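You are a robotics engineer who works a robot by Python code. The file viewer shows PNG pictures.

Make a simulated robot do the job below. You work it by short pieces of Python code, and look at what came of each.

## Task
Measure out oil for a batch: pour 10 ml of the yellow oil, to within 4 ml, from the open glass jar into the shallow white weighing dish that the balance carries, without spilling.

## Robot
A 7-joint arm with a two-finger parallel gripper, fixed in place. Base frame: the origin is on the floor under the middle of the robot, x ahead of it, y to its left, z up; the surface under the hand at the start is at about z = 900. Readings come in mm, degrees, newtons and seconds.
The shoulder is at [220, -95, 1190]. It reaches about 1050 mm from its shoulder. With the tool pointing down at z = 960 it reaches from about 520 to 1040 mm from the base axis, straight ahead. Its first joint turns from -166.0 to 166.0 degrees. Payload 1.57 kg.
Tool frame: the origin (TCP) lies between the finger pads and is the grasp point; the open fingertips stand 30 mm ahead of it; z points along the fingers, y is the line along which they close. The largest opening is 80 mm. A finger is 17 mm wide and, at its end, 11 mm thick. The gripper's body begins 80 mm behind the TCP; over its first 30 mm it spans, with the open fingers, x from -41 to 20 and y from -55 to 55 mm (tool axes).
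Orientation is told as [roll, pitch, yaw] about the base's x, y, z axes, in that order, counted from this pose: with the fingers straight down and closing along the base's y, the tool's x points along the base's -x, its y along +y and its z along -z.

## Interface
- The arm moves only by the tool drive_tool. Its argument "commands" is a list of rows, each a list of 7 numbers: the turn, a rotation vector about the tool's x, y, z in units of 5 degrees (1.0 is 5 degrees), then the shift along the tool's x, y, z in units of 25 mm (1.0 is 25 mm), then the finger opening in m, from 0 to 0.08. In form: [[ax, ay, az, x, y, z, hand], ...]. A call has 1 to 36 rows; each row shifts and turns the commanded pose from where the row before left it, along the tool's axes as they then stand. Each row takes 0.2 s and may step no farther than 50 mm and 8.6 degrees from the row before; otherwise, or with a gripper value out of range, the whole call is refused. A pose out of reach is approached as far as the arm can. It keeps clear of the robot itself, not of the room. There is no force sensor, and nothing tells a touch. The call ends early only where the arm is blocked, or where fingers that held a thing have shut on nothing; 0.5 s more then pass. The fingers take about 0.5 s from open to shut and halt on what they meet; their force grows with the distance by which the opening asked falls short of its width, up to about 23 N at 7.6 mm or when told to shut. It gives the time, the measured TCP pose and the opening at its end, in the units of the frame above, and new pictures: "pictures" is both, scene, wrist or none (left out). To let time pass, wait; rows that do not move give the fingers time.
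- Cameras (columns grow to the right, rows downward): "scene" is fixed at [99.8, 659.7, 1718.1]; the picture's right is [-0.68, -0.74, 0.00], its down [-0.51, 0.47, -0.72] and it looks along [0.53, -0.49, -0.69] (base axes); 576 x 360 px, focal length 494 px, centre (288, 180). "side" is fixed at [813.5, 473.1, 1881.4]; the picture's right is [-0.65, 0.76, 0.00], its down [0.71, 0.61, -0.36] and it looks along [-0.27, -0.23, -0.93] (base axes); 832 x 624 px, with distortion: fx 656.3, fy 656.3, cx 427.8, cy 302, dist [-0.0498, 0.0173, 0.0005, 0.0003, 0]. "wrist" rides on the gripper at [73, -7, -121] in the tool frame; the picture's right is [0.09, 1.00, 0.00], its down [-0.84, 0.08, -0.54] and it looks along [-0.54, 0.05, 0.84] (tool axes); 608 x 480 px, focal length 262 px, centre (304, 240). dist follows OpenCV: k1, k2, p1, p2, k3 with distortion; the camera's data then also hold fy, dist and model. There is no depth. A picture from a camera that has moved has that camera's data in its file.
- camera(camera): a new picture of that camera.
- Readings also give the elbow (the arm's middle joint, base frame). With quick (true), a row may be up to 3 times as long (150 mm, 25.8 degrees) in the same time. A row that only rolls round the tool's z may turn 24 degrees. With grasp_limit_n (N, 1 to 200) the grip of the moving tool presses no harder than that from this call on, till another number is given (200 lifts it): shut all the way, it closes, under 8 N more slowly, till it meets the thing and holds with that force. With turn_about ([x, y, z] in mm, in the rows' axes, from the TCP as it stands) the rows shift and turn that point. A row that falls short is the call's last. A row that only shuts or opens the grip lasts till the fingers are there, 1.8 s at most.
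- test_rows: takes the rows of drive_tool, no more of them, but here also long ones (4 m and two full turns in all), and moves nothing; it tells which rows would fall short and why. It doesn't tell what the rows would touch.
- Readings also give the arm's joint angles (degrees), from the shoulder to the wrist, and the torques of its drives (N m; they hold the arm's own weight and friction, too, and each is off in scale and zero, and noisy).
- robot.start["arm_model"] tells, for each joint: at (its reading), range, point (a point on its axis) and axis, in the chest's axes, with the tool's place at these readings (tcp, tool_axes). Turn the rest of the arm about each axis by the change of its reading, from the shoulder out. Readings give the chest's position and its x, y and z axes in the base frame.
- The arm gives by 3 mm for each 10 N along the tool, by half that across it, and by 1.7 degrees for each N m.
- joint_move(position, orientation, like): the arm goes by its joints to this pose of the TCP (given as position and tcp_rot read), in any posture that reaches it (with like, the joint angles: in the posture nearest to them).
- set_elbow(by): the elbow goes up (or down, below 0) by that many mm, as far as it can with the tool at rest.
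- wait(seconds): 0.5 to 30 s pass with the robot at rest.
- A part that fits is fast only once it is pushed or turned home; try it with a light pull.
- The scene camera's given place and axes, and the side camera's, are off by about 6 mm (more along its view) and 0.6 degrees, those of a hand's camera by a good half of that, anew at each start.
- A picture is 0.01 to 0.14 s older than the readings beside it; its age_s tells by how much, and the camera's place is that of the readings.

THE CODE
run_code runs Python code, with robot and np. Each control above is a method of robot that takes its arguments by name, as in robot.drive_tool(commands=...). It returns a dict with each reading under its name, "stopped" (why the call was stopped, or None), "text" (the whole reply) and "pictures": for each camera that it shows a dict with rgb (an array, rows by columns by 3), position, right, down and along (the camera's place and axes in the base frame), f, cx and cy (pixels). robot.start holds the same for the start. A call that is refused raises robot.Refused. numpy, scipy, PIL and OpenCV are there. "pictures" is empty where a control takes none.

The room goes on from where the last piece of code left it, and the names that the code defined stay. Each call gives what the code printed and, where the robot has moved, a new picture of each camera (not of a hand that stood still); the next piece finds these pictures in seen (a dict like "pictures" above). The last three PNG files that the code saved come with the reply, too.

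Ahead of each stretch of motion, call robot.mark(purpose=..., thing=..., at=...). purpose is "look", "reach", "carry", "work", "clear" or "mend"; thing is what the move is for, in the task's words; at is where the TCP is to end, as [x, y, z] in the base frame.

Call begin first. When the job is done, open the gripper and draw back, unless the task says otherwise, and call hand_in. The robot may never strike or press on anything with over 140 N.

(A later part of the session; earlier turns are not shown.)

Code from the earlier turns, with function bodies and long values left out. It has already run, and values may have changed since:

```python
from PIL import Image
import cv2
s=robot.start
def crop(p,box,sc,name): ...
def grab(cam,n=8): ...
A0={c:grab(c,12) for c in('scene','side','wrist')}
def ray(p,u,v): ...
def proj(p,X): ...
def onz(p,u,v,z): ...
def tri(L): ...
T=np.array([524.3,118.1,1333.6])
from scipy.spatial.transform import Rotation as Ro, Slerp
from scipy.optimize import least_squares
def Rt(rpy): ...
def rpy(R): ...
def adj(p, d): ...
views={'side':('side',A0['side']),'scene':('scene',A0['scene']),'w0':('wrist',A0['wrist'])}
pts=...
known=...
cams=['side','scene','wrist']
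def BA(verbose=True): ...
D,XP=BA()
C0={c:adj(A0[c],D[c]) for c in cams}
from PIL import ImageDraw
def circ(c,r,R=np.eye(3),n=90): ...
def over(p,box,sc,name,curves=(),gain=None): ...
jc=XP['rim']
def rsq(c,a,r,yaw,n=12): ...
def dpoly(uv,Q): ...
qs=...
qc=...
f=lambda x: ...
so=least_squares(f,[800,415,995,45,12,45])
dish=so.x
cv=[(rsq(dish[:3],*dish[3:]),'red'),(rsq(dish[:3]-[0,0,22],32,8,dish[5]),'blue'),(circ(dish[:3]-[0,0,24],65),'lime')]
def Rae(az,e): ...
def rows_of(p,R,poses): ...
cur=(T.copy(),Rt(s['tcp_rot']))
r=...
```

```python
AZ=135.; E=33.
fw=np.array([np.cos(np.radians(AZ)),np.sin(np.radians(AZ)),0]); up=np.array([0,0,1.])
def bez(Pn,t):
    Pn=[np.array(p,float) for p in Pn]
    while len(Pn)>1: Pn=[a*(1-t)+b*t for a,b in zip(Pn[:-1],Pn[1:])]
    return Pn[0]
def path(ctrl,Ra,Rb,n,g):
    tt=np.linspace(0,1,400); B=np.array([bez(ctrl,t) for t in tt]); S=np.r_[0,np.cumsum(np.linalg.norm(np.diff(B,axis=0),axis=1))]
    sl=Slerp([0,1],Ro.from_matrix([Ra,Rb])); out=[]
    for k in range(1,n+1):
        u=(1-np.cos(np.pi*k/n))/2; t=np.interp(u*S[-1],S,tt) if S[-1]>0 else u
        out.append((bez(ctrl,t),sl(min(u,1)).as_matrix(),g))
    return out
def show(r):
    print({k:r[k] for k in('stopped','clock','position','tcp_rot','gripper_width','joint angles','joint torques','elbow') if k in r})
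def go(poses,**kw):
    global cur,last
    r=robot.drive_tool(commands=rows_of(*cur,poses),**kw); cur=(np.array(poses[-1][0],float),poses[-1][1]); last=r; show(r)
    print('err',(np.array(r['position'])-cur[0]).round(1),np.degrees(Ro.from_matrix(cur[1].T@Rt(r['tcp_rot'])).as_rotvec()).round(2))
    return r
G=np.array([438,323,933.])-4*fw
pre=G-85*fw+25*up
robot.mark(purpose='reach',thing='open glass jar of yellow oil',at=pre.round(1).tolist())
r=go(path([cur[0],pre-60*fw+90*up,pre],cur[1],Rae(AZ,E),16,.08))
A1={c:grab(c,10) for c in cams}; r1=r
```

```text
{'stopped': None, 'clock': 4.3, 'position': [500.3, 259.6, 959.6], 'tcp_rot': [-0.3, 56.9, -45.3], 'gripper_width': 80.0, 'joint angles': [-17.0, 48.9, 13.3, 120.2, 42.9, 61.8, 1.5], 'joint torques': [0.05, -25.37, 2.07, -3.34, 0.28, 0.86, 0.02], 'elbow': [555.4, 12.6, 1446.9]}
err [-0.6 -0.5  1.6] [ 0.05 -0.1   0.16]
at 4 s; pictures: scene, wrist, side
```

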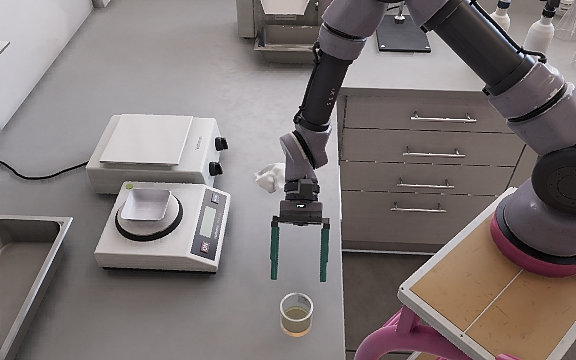

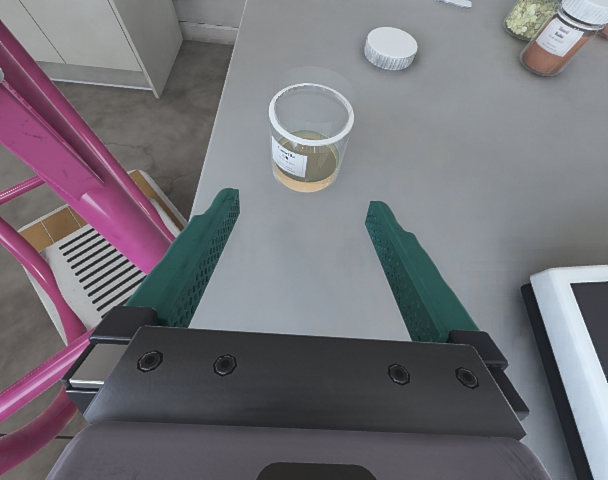

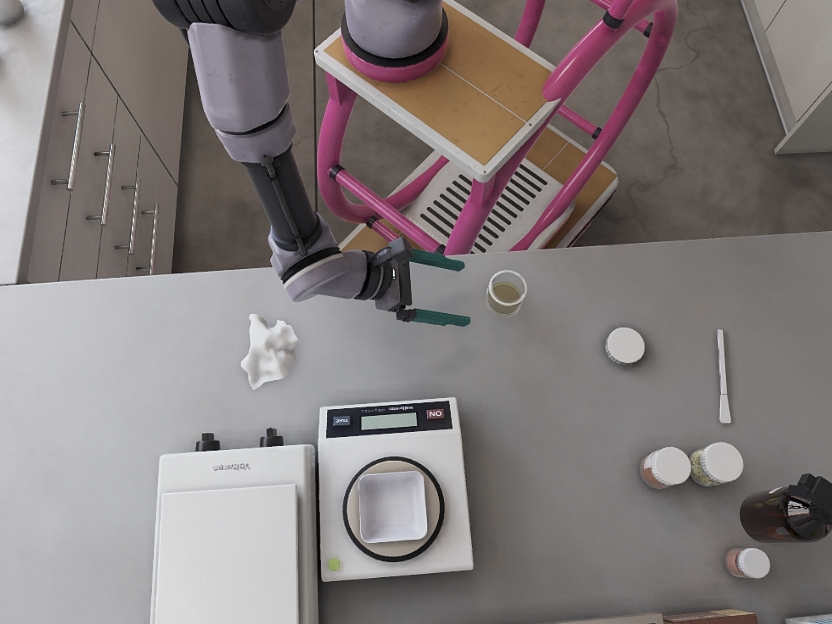

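```python
C1={c:adj(A1[c],D[c]) for c in cams}
cv=[(circ(jc,29.5),'red'),(circ(jc,26.5),'red'),(circ(jc-[0,0,42],26.5),'blue'),(circ(jc-[0,0,54],28),'lime')]
over(C1['wrist'],(255,70,365,200),8,'a.png',(),(60,240))
over(C1['wrist'],(255,70,365,200),8,'b.png',cv,(60,240))
T1=np.array(r1['position']);R1=Rt(r1['tcp_rot'])
tips=np.array([[sx*8.5,sy*y,30] for sx in(1,-1) for sy in(1,-1) for y in(40,51)])
i1=over(C1['side'],(430,245,490,335),10,'t.png',[(T1+tips@R1.T,'red')])
i2=over(C1['scene'],(262,230,337,320),10,'t.png',[(T1+tips@R1.T,'red')])
im=Image.new('RGB',(1350,900));im.paste(i1,(0,0));im.paste(i2,(600,0));im.save('c.png')
import os; os.remove('t.png')
```

```text
at 4 s; pictures: a.png, b.png, c.png
```

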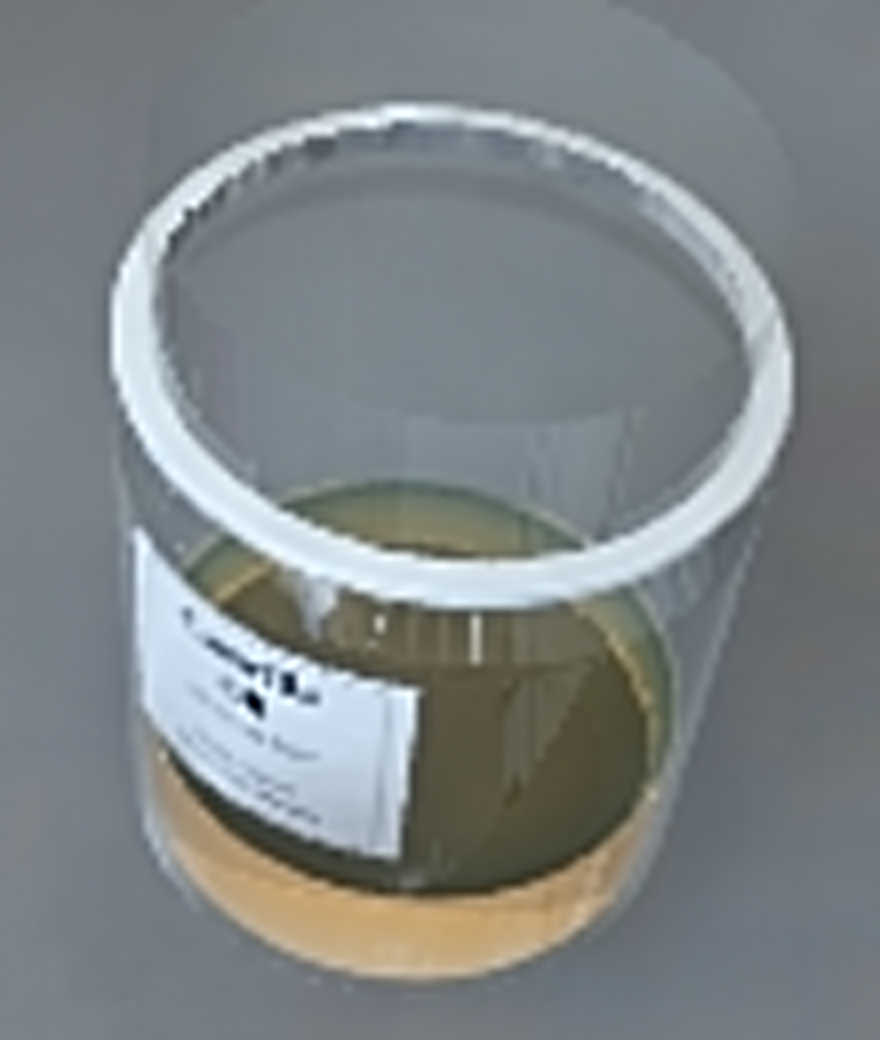

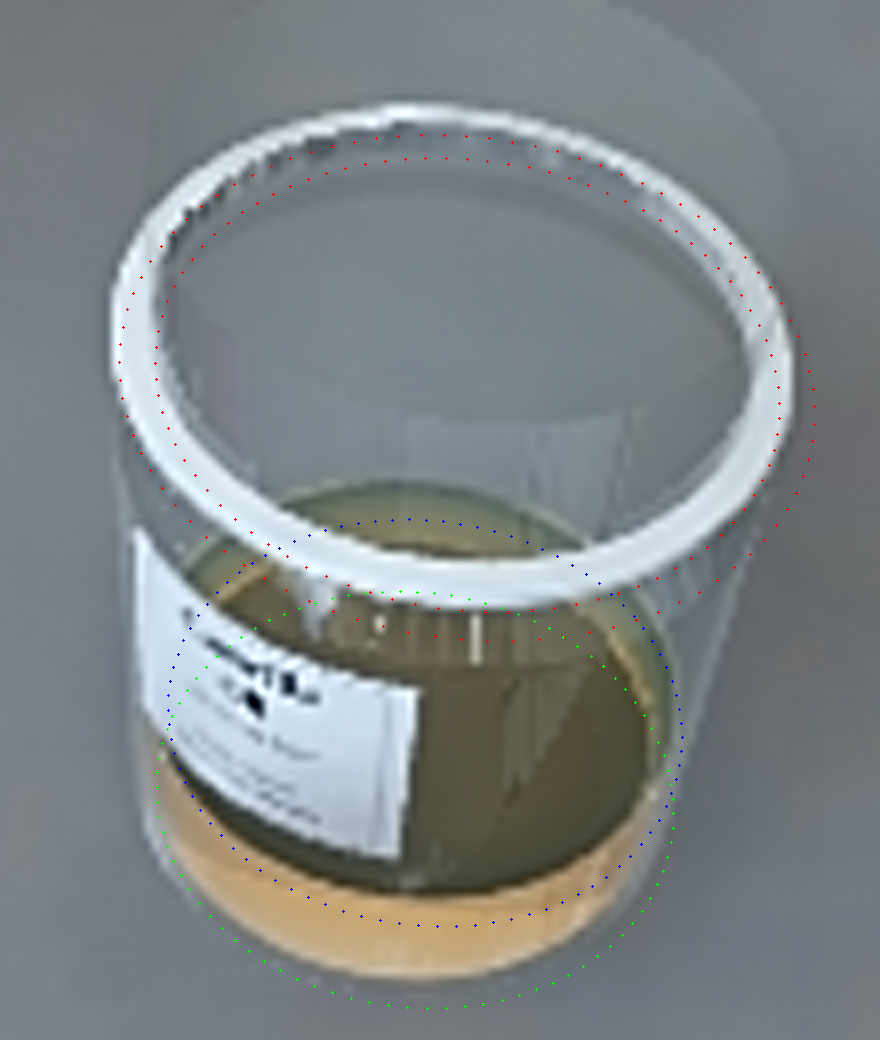

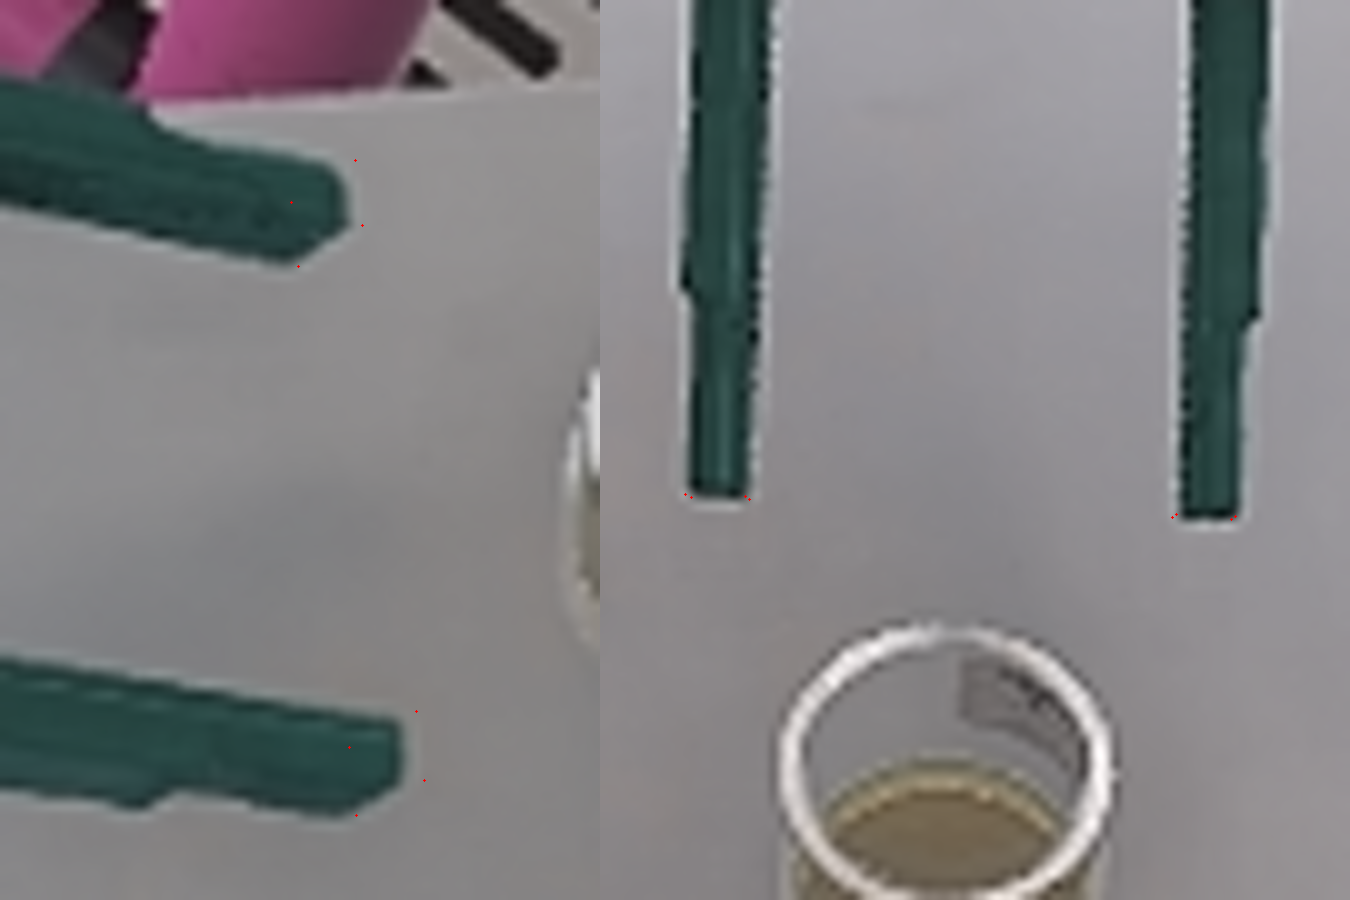

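```python
views['w1']=('wrist',A1['wrist'])
cv8=lambda L,o,sc: np.array(L)/sc+o
o1=np.array([255,70])
q_out=cv8([(420,101),(300,122),(200,178),(135,250),(111,325),(125,400),(180,480),(280,558),(400,600),(500,609),(600,595),(700,545),(770,465),(795,380),(775,290),(700,200),(600,138),(510,110)],o1,8)
q_in=cv8([(420,121),(300,143),(200,200),(158,265),(152,330),(185,425),(280,512),(400,556),(500,562),(600,548),(700,490),(750,410),(752,330),(700,232),(600,162)],o1,8)
q_s=cv8([(400,482),(320,490),(500,500),(560,530),(640,610),(672,690),(665,770),(620,828),(540,880),(440,897),(340,882),(250,842),(180,778),(185,575)],o1,8)
q_b=cv8([(420,980),(330,965),(240,915),(175,845),(520,965),(600,910)],o1,8)
q_bf=cv8([(430,545),(230,595),(600,625),(645,710)],o1,8)
so=least_squares(lambda x:dpoly(proj(C1['wrist'],circ([x[0],x[1],957],x[2])),q_out),[438,323,29]); print(so.x,so.fun.round(1))
pts['rim']['w1']=tuple(proj(C1['wrist'],[*so.x[:2],957])[0])
pts['lid']['w1']=(392.3,41.5)
tp=lambda x,y,z:T1+R1@np.array([x,y,z])
known+= [(tp(-8.5,-40,30),{'side':(459.2,271.6)}),(tp(8.5,-40,30),{'side':(465,267.5),'scene':(320,282)}),(tp(8.5,40,30),{'side':(470.2,317),'scene':(276.8,279.8)})]
D,XP=BA()
C0={c:adj(A0[c],D[c]) for c in cams};C1={c:adj(A1[c],D[c]) for c in cams}
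jc=XP['rim'];W=C1['wrist']
def f(x):
    c=np.array([x[0],x[1],jc[2]])
    return np.r_[dpoly(proj(W,circ(c,x[2])),q_out),dpoly(proj(W,circ(c,x[3])),q_in),dpoly(proj(W,circ(c-up*x[5],x[4])),q_s),dpoly(proj(W,circ(c-up*x[6],x[4])),q_b)]
so=least_squares(f,[438,323,29,26,26,42,52]);print(so.x.round(2),so.fun.round(1))
```

```text
[435.28766277 323.98805043  29.21760612] [ 0.8  0.3 -0.6 -0.5 -0.  -0.1 -0.4  0.2  0.5  0.6  0.6 -0.1 -0.8 -0.5 -0.2 -0.1  0.5  0.7]
side [ 0.29 -2.81  6.92  0.18  0.52 -0.33]
scene [ 3.4  -1.84  1.33  0.26  0.03 -0.44]
wrist [-1.27  0.11  2.02  0.11  0.17 -0.  ]
p1 [624.5 365.5 941.8] [0.8 1.  1.6]
p2 [655.7 396.6 962.7] [0.8 1.  1.5]
p3 [748.9 241.9 942.4] [1.  1.  1.9]
p4 [780.  272.7 963.5] [1. 1. 2.]
green [891.6 393.7 967.3] [1.3 1.4 2.4]
rim [436.2 323.5 958.3] [0.6 0.8 0.8]
bc [778.3 533.8 963.3] [1.1 1.5 1.9]
on [654.6 364.5 956.4] [0.8 1.  1.5]
lid [373.5 512.1 914.5] [0.8 1.2 0.8]
[ 0.1 -0.7  1.   0.5  1.3 -0.8  0.8 -0.5  0.2  0.7  0.1 -1.1 -0.6  0.   0.5  0.4  0.7 -0.  -0.4  0.2 -0.3 -0.4  0.4 -2.2 -0.   0.2  0.6  0.   0.2
  0.2  0.4 -0.  -0.3 -0.1 -0.7  0.1  0.  -0.4 -0.4  0.7 -0.3  0.8  0.2  0.3  0.7 -0.2  0.6 -0.3  0.4  0.  -0.4  0.3  0.2  0.  -0.2 -0.6 -0.8  0.5
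 -0.2  0.5 -0.1  0.3  0.4 -0.2  0.3 -0.2 -0.2 -0.2 -0.  -0.8  0.6  0.2 -0.5  0.3 -0.  -0.3  0.4  0.5  0.5 -0.3 -0.2  0.3  0.3 -0.3 -1.5  0.5 -1.2
 -0.9 -0.4  0.2  0.4  0.  -0.1 -1.2  0.2  0.1 -0.4  1.   0.3  1.  -0.6 -0.6  0.3  0.1 -0.5 -0.3]
[435.74 323.7   29.2   25.82  26.99  41.35  55.13] [ 0.3 -0.3 -1.2 -1.  -0.3 -0.1 -0.2  0.7  1.1  1.2  1.1  0.3 -0.5 -0.4 -0.2 -0.3  0.1  0.3  1.   0.7  0.8  0.4 -0.3 -0.4 -0.2 -0.3 -0.6 -0.3 -0.5
 -0.5 -0.2  0.5  0.6  0.3  0.4  0.2 -0.1 -0.7 -0.4  0.3 -0.1  0.2  0.  -0.3 -0.1  0.3  0.   0.2 -0.1 -0.6 -0.2  0.5  0. ]
at 4 s; pictures: none, as the robot has not moved
```

```python
G=np.array([436.0,323.6,933.])-4*fw+[0.5,0.4,-1.0]
robot.mark(purpose='reach',thing='open glass jar of yellow oil',at=G.round(1).tolist())
r=go(path([cur[0],G-35*fw+3*up,G],cur[1],Rae(AZ,E),7,.08))
A2={'wrist':grab('wrist',10)}; r2=r
W=adj(A2['wrist'],D['wrist']); c=np.array([435.74,323.7,958.3])
print(proj(W,c))
over(W,(230,100,390,270),6,'a.png',[(circ(c,29.2),'red'),(circ(c-41.35*up,27),'blue'),(circ(c-55.1*up,27),'lime')],(50,240));
```

```text
{'stopped': None, 'clock': 6.0, 'position': [439.2, 321.6, 933.7], 'tcp_rot': [-0.3, 57.0, -45.4], 'gripper_width': 80.0, 'joint angles': [-24.3, 52.3, 16.8, 122.0, 57.0, 53.4, -1.3], 'joint torques': [0.43, -25.79, 2.55, -2.41, 0.19, 0.81, -0.06], 'elbow': [550.7, 67.1, 1423.8]}
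err [-0.1  0.4  1.7] [-0.04  0.    0.22]
[[309.99125589 202.17206045]]
at 6 s; pictures: scene, wrist, side, a.png
```

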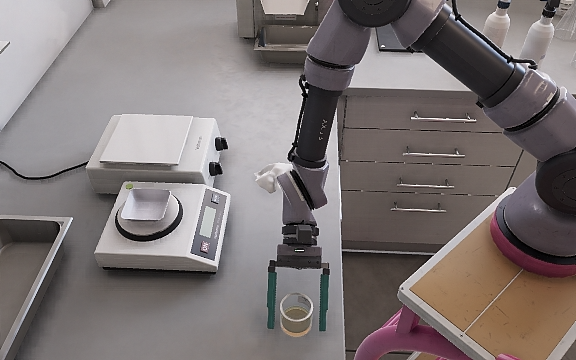

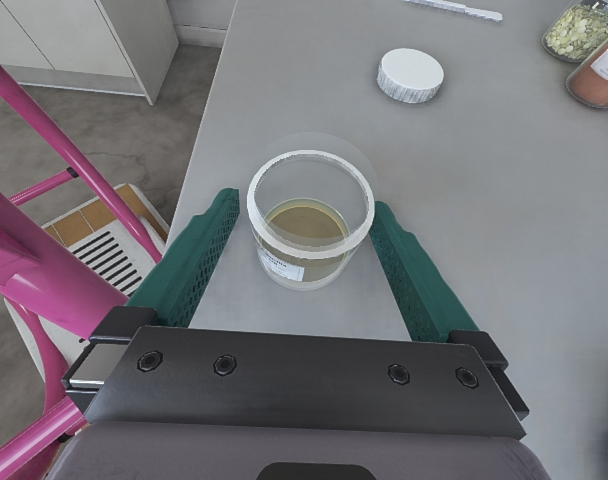

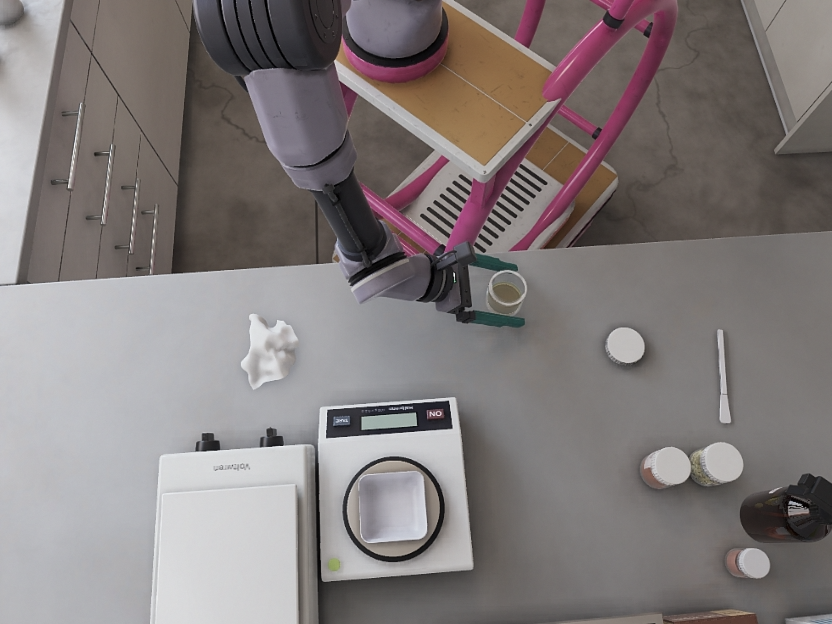

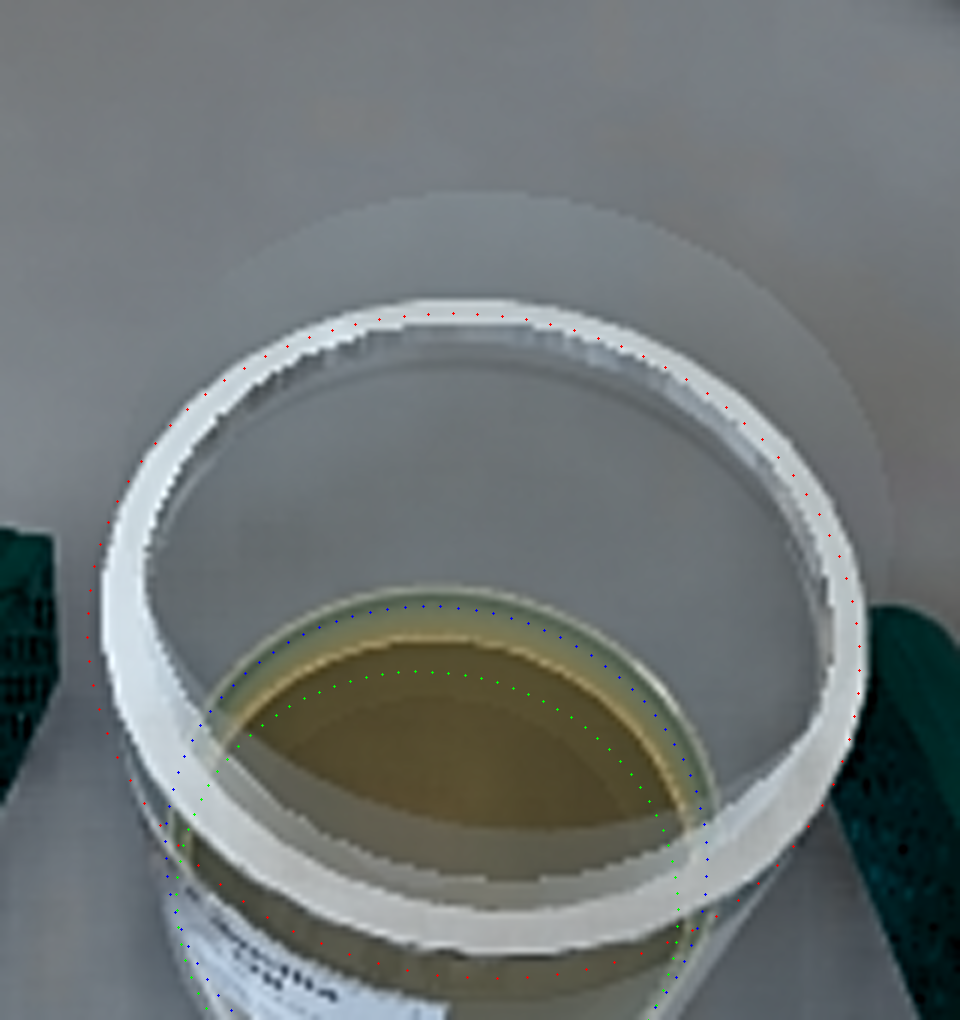

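```python
r=go([(cur[0],cur[1],0.0)]); r3=r
A3={'wrist':grab('wrist',12)}
over(A2['wrist'],(240,140,385,300),7,'a.png',(),(50,240));
over(A3['wrist'],(240,140,385,300),7,'b.png',(),(50,240));
```

```text
{'stopped': None, 'clock': 7.2, 'position': [439.2, 321.1, 934.1], 'tcp_rot': [-0.1, 57.0, -45.3], 'gripper_width': 57.9, 'joint angles': [-24.2, 52.4, 16.9, 122.1, 57.0, 53.5, -1.6], 'joint torques': [-0.89, -24.08, 1.97, -2.42, -0.16, 0.42, -0.03], 'elbow': [549.2, 66.2, 1425.7]}
err [-0.1 -0.1  2.1] [-0.15  0.    0.16]
at 7 s; pictures: scene, wrist, side, a.png, b.png
```

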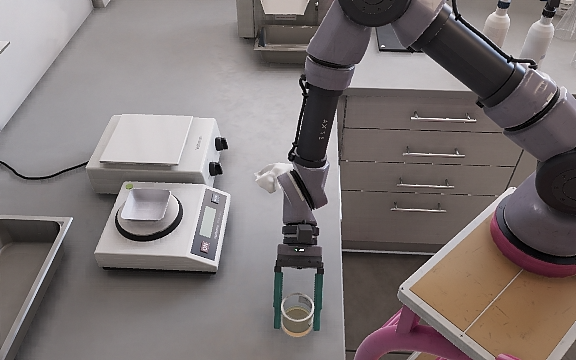

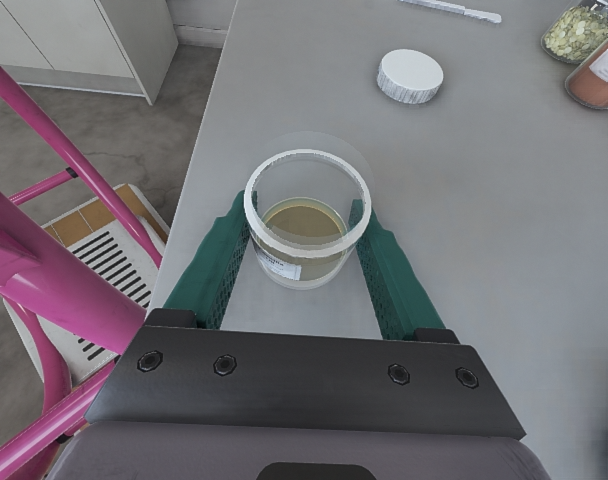

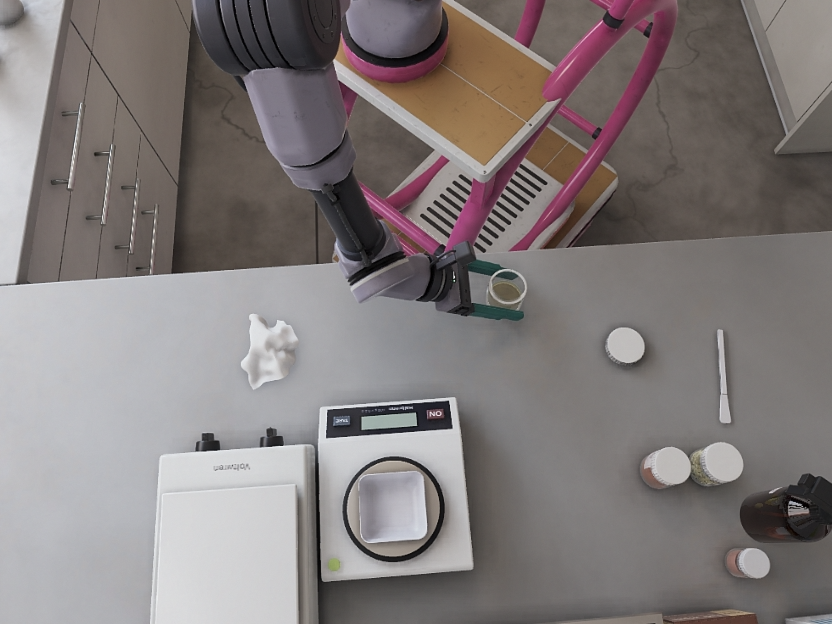

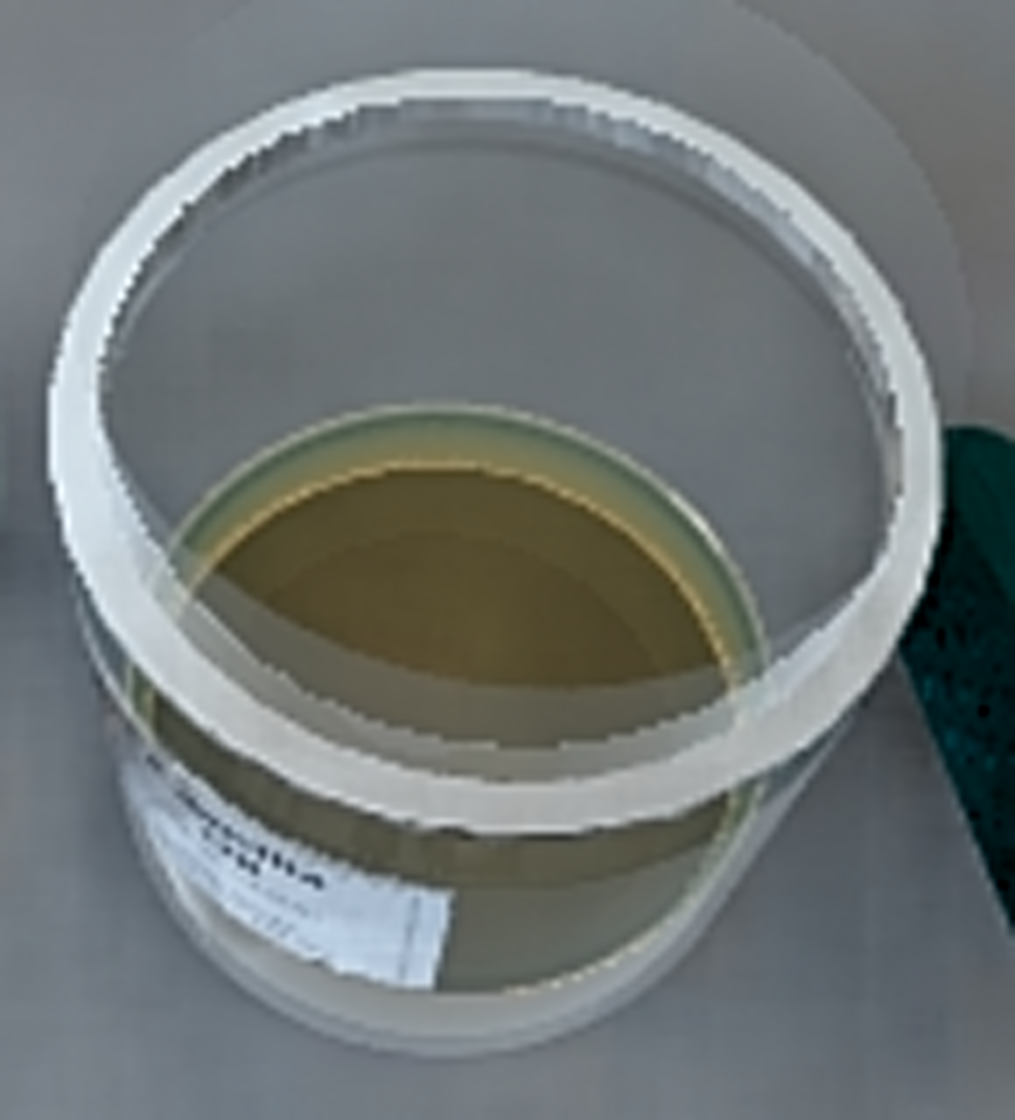

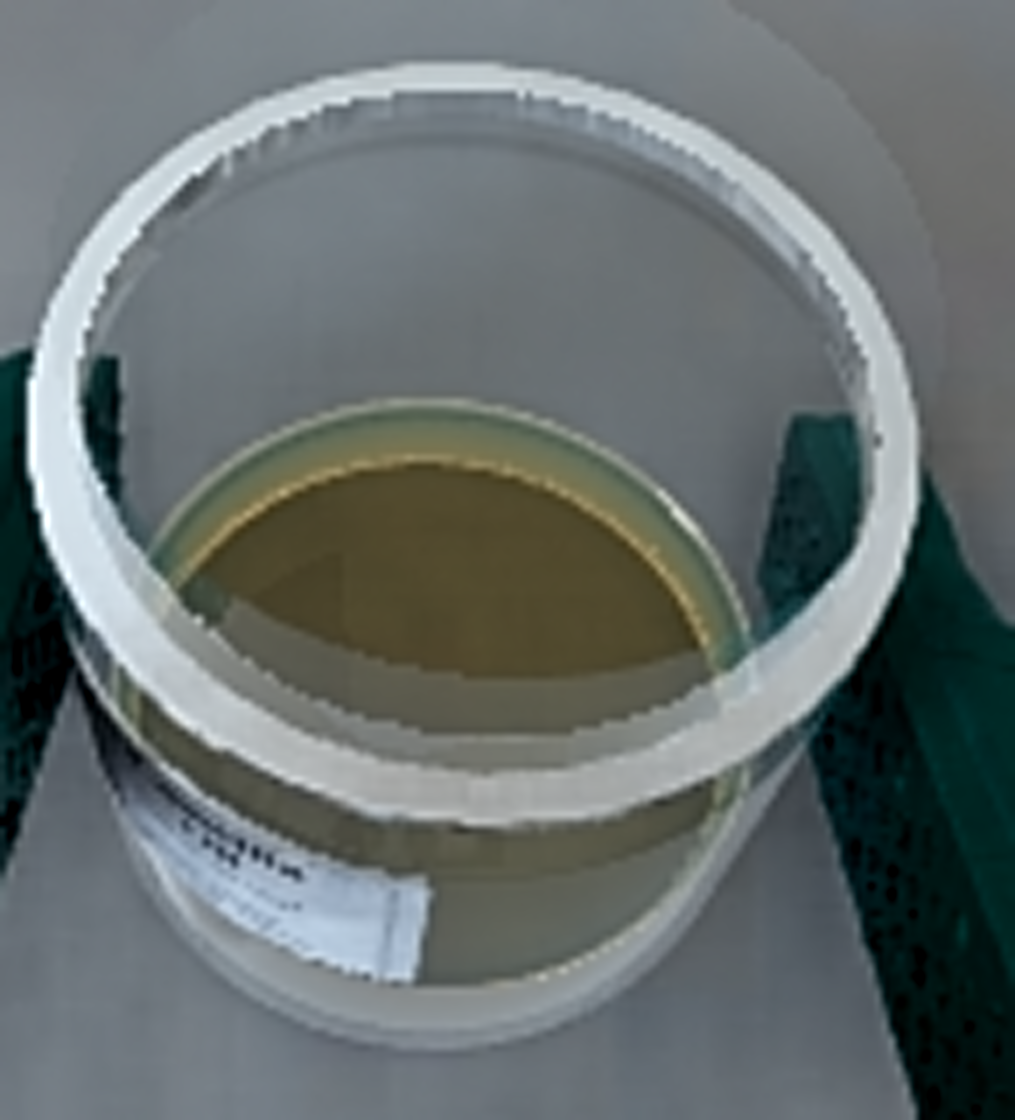

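```python
o2=np.array([240,140])
w_out=cv8([(470,67),(350,85),(230,145),(120,250),(62,360),(48,440),(65,560),(130,670),(240,762),(380,820),(510,836),(640,820),(780,760),(880,670),(935,560),(945,480),(920,350),(850,235),(740,140),(600,80)],o2,7)
w_in=cv8([(470,98),(350,115),(240,172),(150,265),(102,370),(100,430),(510,783),(640,765),(380,768),(893,400),(820,250),(720,163),(600,110)],o2,7)
w_s=cv8([(430,405),(330,425),(230,485),(175,545),(550,420),(670,495),(740,590),(766,670),(740,850),(690,915),(600,972),(490,995),(440,993)],o2,7)
views['w2']=('wrist',A2['wrist'])
W2=adj(A2['wrist'],D['wrist'])
so=least_squares(lambda x:dpoly(proj(W2,circ([x[0],x[1],958],x[2])),w_out),[438,323,29]); print(so.x,so.fun.round(1))
pts['rim']['w2']=tuple(proj(W2,[*so.x[:2],958])[0])
pts['lid']['w2']=(412.3,68.3)
D,XP=BA()
W1=adj(A1['wrist'],D['wrist']);W2=adj(A2['wrist'],D['wrist'])
def f(x):
    c=x[:3]
    return np.concatenate([np.r_[dpoly(proj(W,circ(c,x[3])),a),dpoly(proj(W,circ(c,x[4])),b),dpoly(proj(W,circ(c-up*x[6],x[5])),d)] for W,a,b,d in((W1,q_out,q_in,q_s),(W2,w_out,w_in,w_s))]+[dpoly(proj(W1,circ(c-up*x[7],x[5])),q_b)])
so=least_squares(f,[436,323,958,29,26,27,42,54]);print(so.x.round(2),so.fun.round(1)); J=so.x;c=J[:3]
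cv=[(circ(c,J[3]),'red'),(circ(c,J[4]),'red'),(circ(c-J[6]*up,J[5]),'blue'),(circ(c-J[7]*up,J[5]),'lime')]
over(W1,(255,70,365,200),8,'a.png',cv,(60,240));over(W2,(240,140,385,300),7,'b.png',cv,(50,240));
```

```text
[435.18088033 325.51061584  29.30788825] [ 0.6  0.1 -1.4 -1.8 -0.7  0.2  1.2  1.2  0.7  0.1 -0.4 -0.8 -0.8 -0.3  0.1  0.1  0.1  0.2  0.7  1. ]
side [-1.35 -1.17  3.76  0.24  0.66 -0.23]
scene [ 1.64 -2.65 -1.58  0.15  0.13 -0.38]
wrist [-1.39  1.1   1.34  0.34  0.12  0.27]
p1 [624.8 366.5 940.2] [0.8 0.9 1.7]
p2 [656.3 397.6 961.1] [0.8 1.  1.6]
p3 [749.5 241.9 940. ] [1.  1.  2.1]
p4 [780.8 272.8 961.2] [1.  1.  2.2]
green [893.2 394.1 965.1] [1.3 1.4 2.6]
rim [435.3 325.2 957.4] [0.6 0.6 1. ]
bc [779.9 535.1 961.3] [1.1 1.4 2. ]
on [655.  365.4 954.7] [0.8 0.9 1.7]
lid [373.7 514.5 915.1] [0.8 1.1 0.9]
[-0.3 -0.3  0.5  0.6  1.6 -0.6  0.4 -0.7 -0.2  0.4  0.3 -1.  -0.6  0.5  0.3  1.4  0.5  1.1 -0.4  0.2 -0.3 -0.5  0.3 -2.2 -0.   0.2  0.5  0.   0.2
  0.1  0.4  0.  -0.1  0.  -0.7  0.4  0.  -0.3 -0.2  0.8 -0.2  1.   0.2  0.3  0.7 -0.2  1.6 -0.3  0.1  0.5 -0.4  0.   1.6 -1.  -0.5  1.  -0.5 -0.5
 -0.9  0.5  0.1  0.3 -0.1  0.3  0.3 -0.2  0.2 -0.2  0.1 -0.1 -0.1  0.   2.  -0.9 -1.   0.6 -0.4  0.5 -0.1 -0.4  1.   0.5  0.6 -0.  -0.4  0.1  0.8
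 -0.2 -1.4 -0.2 -1.3 -1.5 -0.4  0.1  0.5 -0.1 -0.2 -1.2  0.3 -0.  -1.   0.6 -0.4  0.6 -0.5 -1.5 -0.3 -0.4 -0.3 -1.1]
[434.81 325.58 957.11  29.77  26.56  27.94  41.92  55.18] [ 0.3 -0.1 -0.9 -0.5  0.2  0.4  0.3  1.1  1.3  1.4  1.1  0.1 -1.1 -1.2 -1.  -0.8 -0.2  0.2  0.8  0.6  0.9  0.6 -0.1 -0.2 -0.1 -0.3 -0.7 -0.6 -1.1
 -1.5 -1.3 -0.4  0.1 -0.   0.2 -0.4 -0.9 -1.8 -1.7 -0.9 -1.1 -0.4 -0.4 -0.5 -0.2  0.3  0.   0.4 -0.2 -1.8 -2.3 -1.2 -0.3  0.8  1.1  0.8  0.3 -0.
 -0.3 -0.3  0.2  0.4  0.3  0.2  0.2  0.6  0.9  0.8  0.8 -0.2 -0.7 -0.1 -0.6 -0.5 -0.7  0.4  0.7  1.1  1.4  1.6  0.8  0.4 -0.2 -0.1  1.1  0.3 -0.1
 -0.1  1.1  1.3  1.   0.3 -0.1  0.2  0.1 -0.3  0.1  0.3 -0.7]
at 7 s; pictures: a.png, b.png
```

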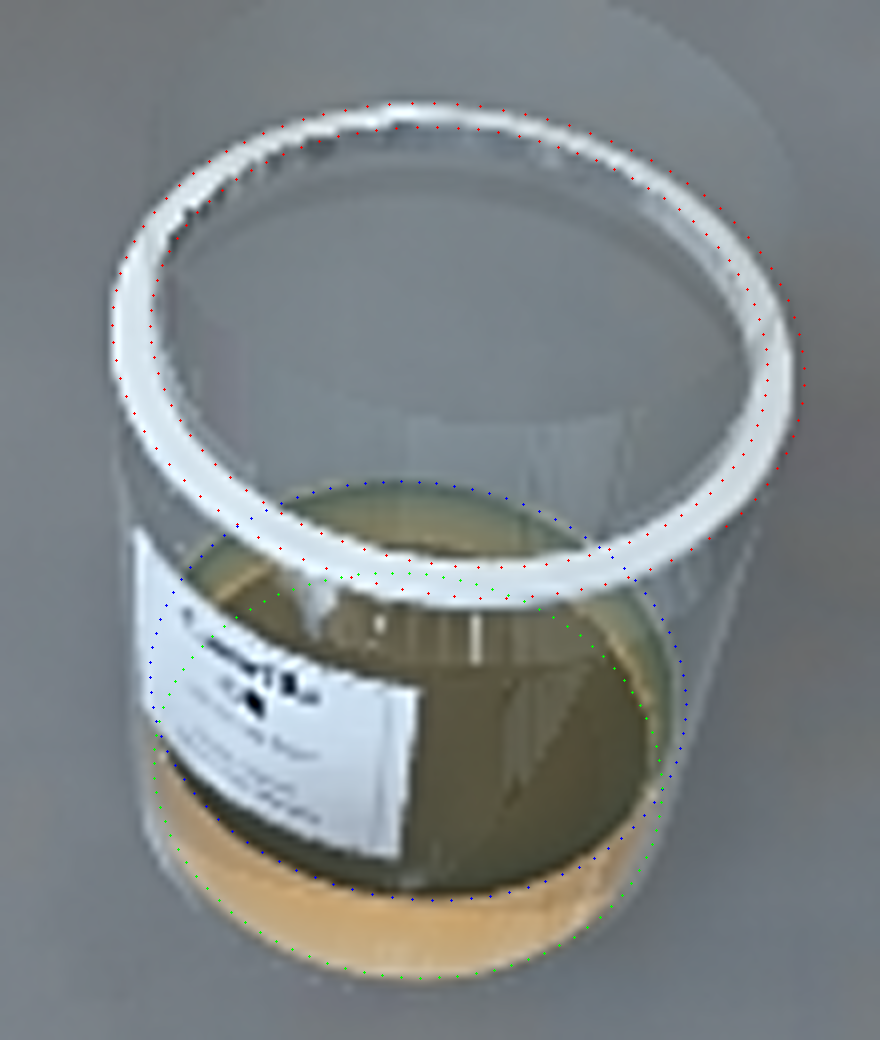

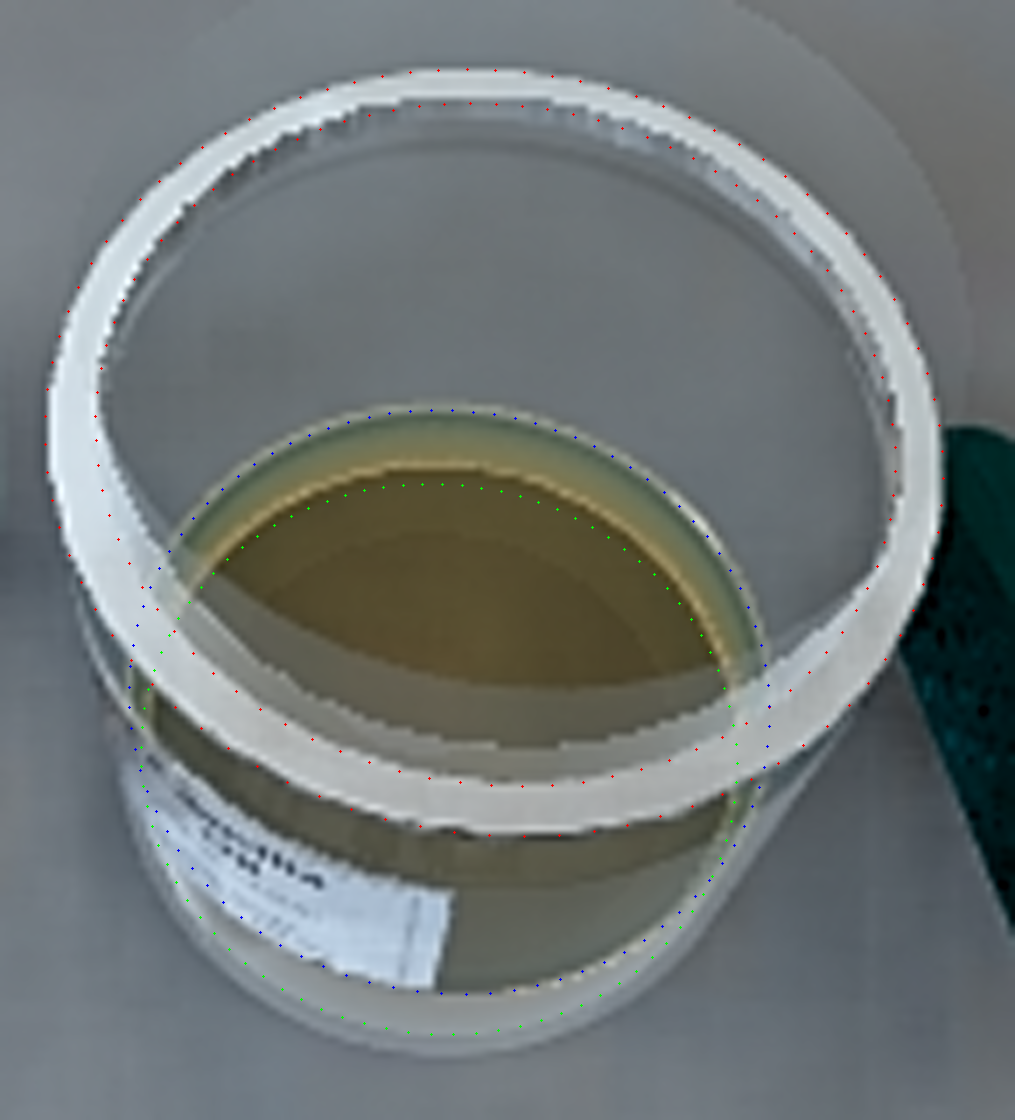

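```python
C0={c:adj(A0[c],D[c]) for c in cams}
so=least_squares(lambda x: np.r_[dpoly(proj(C0['side'],rsq(x[:3],*x[3:])),qs),dpoly(proj(C0['scene'],rsq(x[:3],*x[3:])),qc)],dish); dish=so.x; print(dish.round(1))
T3=np.array(r3['position']);R3=Rt(r3['tcp_rot']);W3=adj(A3['wrist'],D['wrist'])
h_out=cv8([(450,61),(330,80),(210,141),(100,245),(42,350),(26,435),(45,555),(110,662),(220,755),(360,812),(490,827),(620,812),(760,752),(858,660),(910,555),(920,470),(896,345),(828,230),(720,135),(580,75)],o2,7)
so=least_squares(lambda x:dpoly(proj(W3,circ([x[0],x[1],957.5],x[2])),h_out),[438,323,29]); print(so.x,so.fun.round(1))
rimT=R3.T@(np.array([*so.x[:2],957.5])-T3); axT=R3.T@up; axT[1]=0; axT/=np.linalg.norm(axT); fT=np.array([-axT[2],0,axT[0]])
print(rimT,axT,fT,rimT@fT,rimT@axT)
lipT=rimT+29.5*fT; lipT[1]=0; heelT=lipT-57*axT
Gcmd=(cur[0].copy(),cur[1].copy())
AP=90.; fp=np.array([0,1.,0])
def pourpose(th,ahead=8,clear=10):
    R=Rae(AP,E+th); p=np.array([790.3,405.3,0])+ahead*fp-R@lipT; p[2]=1000+clear-(R@heelT)[2]; return p,R,0.0
for th in (45,55,62,72): p,R,_=pourpose(th); print(th,p.round(1),(p+R@lipT).round(1),(p+R@heelT).round(1))
def carry(n=22):
    pe,Re,_=pourpose(45,clear=18)
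    L=path([Gcmd[0],Gcmd[0]+150*up,pe+[-130,-25,45],pe],Gcmd[1],Re,n,0.0); out=[]
    for k,(p,_,g) in enumerate(L):
        u=(1-np.cos(np.pi*(k+1)/n))/2; a=np.clip((u-.04)/.96,0,1); b=np.clip((u-.45)/.55,0,1)**1.6
        out.append((p,Rae(AZ+(AP-AZ)*a,E+45*b),g))
    return out
Lc=carry()
rw=np.array(rows_of(*cur,Lc)); print(np.linalg.norm(rw[:,:3],axis=1).max()*5,np.linalg.norm(rw[:,3:6],axis=1).max()*25)
print(np.array([p for p,_,_ in Lc]).round(0).T)
print(robot.test_rows(commands=rows_of(*cur,Lc+[pourpose(t) for t in(52,60,68,76,84)]))['text'])
```

```text
[789.9 406.  999.3  42.9  13.   44.4]
[433.13549418 324.58803052  29.60823014] [ 0.9  0.2 -1.4 -1.9 -0.7  0.2  1.1  1.   0.7  0.1 -0.4 -0.5 -0.4 -0.2 -0.1 -0.3 -0.2  0.2  0.9  1.2]
[23.29849875 -1.86955287 -7.0844418 ] [ 0.83867095  0.         -0.54463845] [0.54463845 0.         0.83867095] 6.747742769069646 23.398233422943328
45 [ 790.3  371.1 1059.4] [ 790.3  413.3 1050.3] [ 790.3  373.  1010. ]
55 [ 790.3  373.3 1059. ] [ 790.3  413.3 1042.7] [ 790.3  366.6 1010. ]
62 [ 790.3  375.6 1057.8] [ 790.3  413.3 1036.8] [ 790.3  363.  1010. ]
72 [ 790.3  379.8 1054.9] [ 790.3  413.3 1027.6] [ 790.3  359.1 1010. ]
6.294367242419927 30.986651766197593
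[[ 439.  440.  441.  444.  450.  460.  476.  496.  521.  548.  578.  608.  638.  667.  694.  718.  740.  758.  772.  782.  788.  790.]
 [ 321.  321.  321.  322.  322.  324.  325.  328.  331.  334.  338.  342.  347.  351.  355.  359.  362.  365.  368.  370.  371.  371.]
 [ 934.  941.  952.  966.  984. 1003. 1022. 1040. 1055. 1067. 1076. 1082. 1085. 1086. 1086. 1084. 1080. 1077. 1073. 1070. 1068. 1067.]]
every row is in reach
at 7 s; pictures: scene, wrist, side
```

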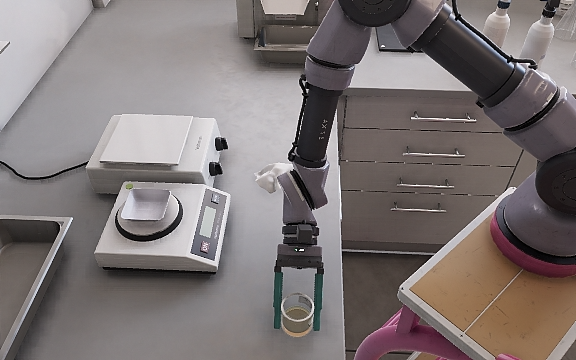

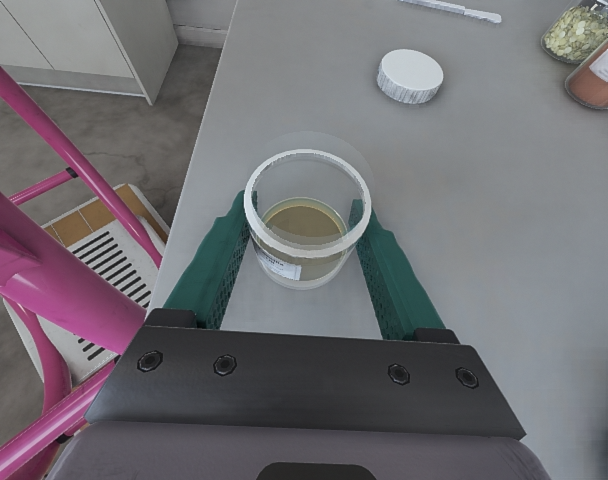

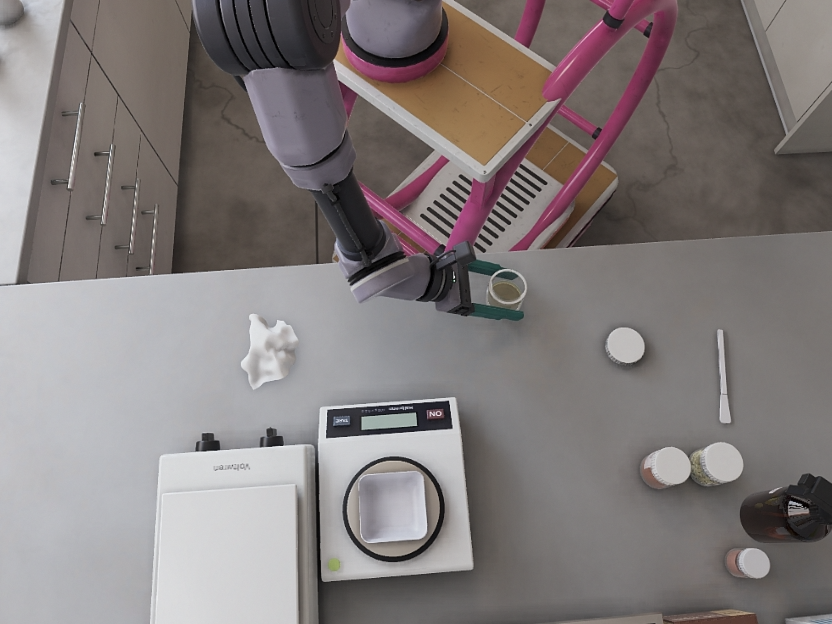

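```python
robot.mark(purpose='carry',thing='open glass jar of yellow oil',at=Lc[-1][0].round(1).tolist())
r=go(Lc); r4=r
A4={c:grab(c,10) for c in cams}
def jarcurves(r):
    p=np.array(r['position']);R=Rt(r['tcp_rot']);RJ=R@np.c_[fT,np.cross(axT,fT),axT]
    return [(circ(p+R@rimT,29.6,RJ),'red'),(circ(p+R@(rimT-57*axT),29,RJ),'lime'),(rsq(dish[:3],*dish[3:]),'blue')]
over(adj(A4['wrist'],D['wrist']),(200,110,420,340),5,'a.png',jarcurves(r))
over(adj(A4['scene'],D['scene']),(100,135,210,245),9,'b.png',jarcurves(r));
```

```text
{'stopped': None, 'clock': 12.8, 'position': [791.3, 371.5, 1068.1], 'tcp_rot': [-0.1, 11.6, -90.1], 'gripper_width': 57.9, 'joint angles': [-48.7, 50.5, -22.6, 71.3, 13.7, 67.7, 89.5], 'joint torques': [-0.25, -32.65, -3.92, -10.29, 0.13, 0.26, 0.0], 'elbow': [468.3, 164.9, 1438.1]}
err [1.  0.4 0.7] [ 0.08 -0.4   0.1 ]
at 13 s; pictures: scene, wrist, side, a.png, b.png
```

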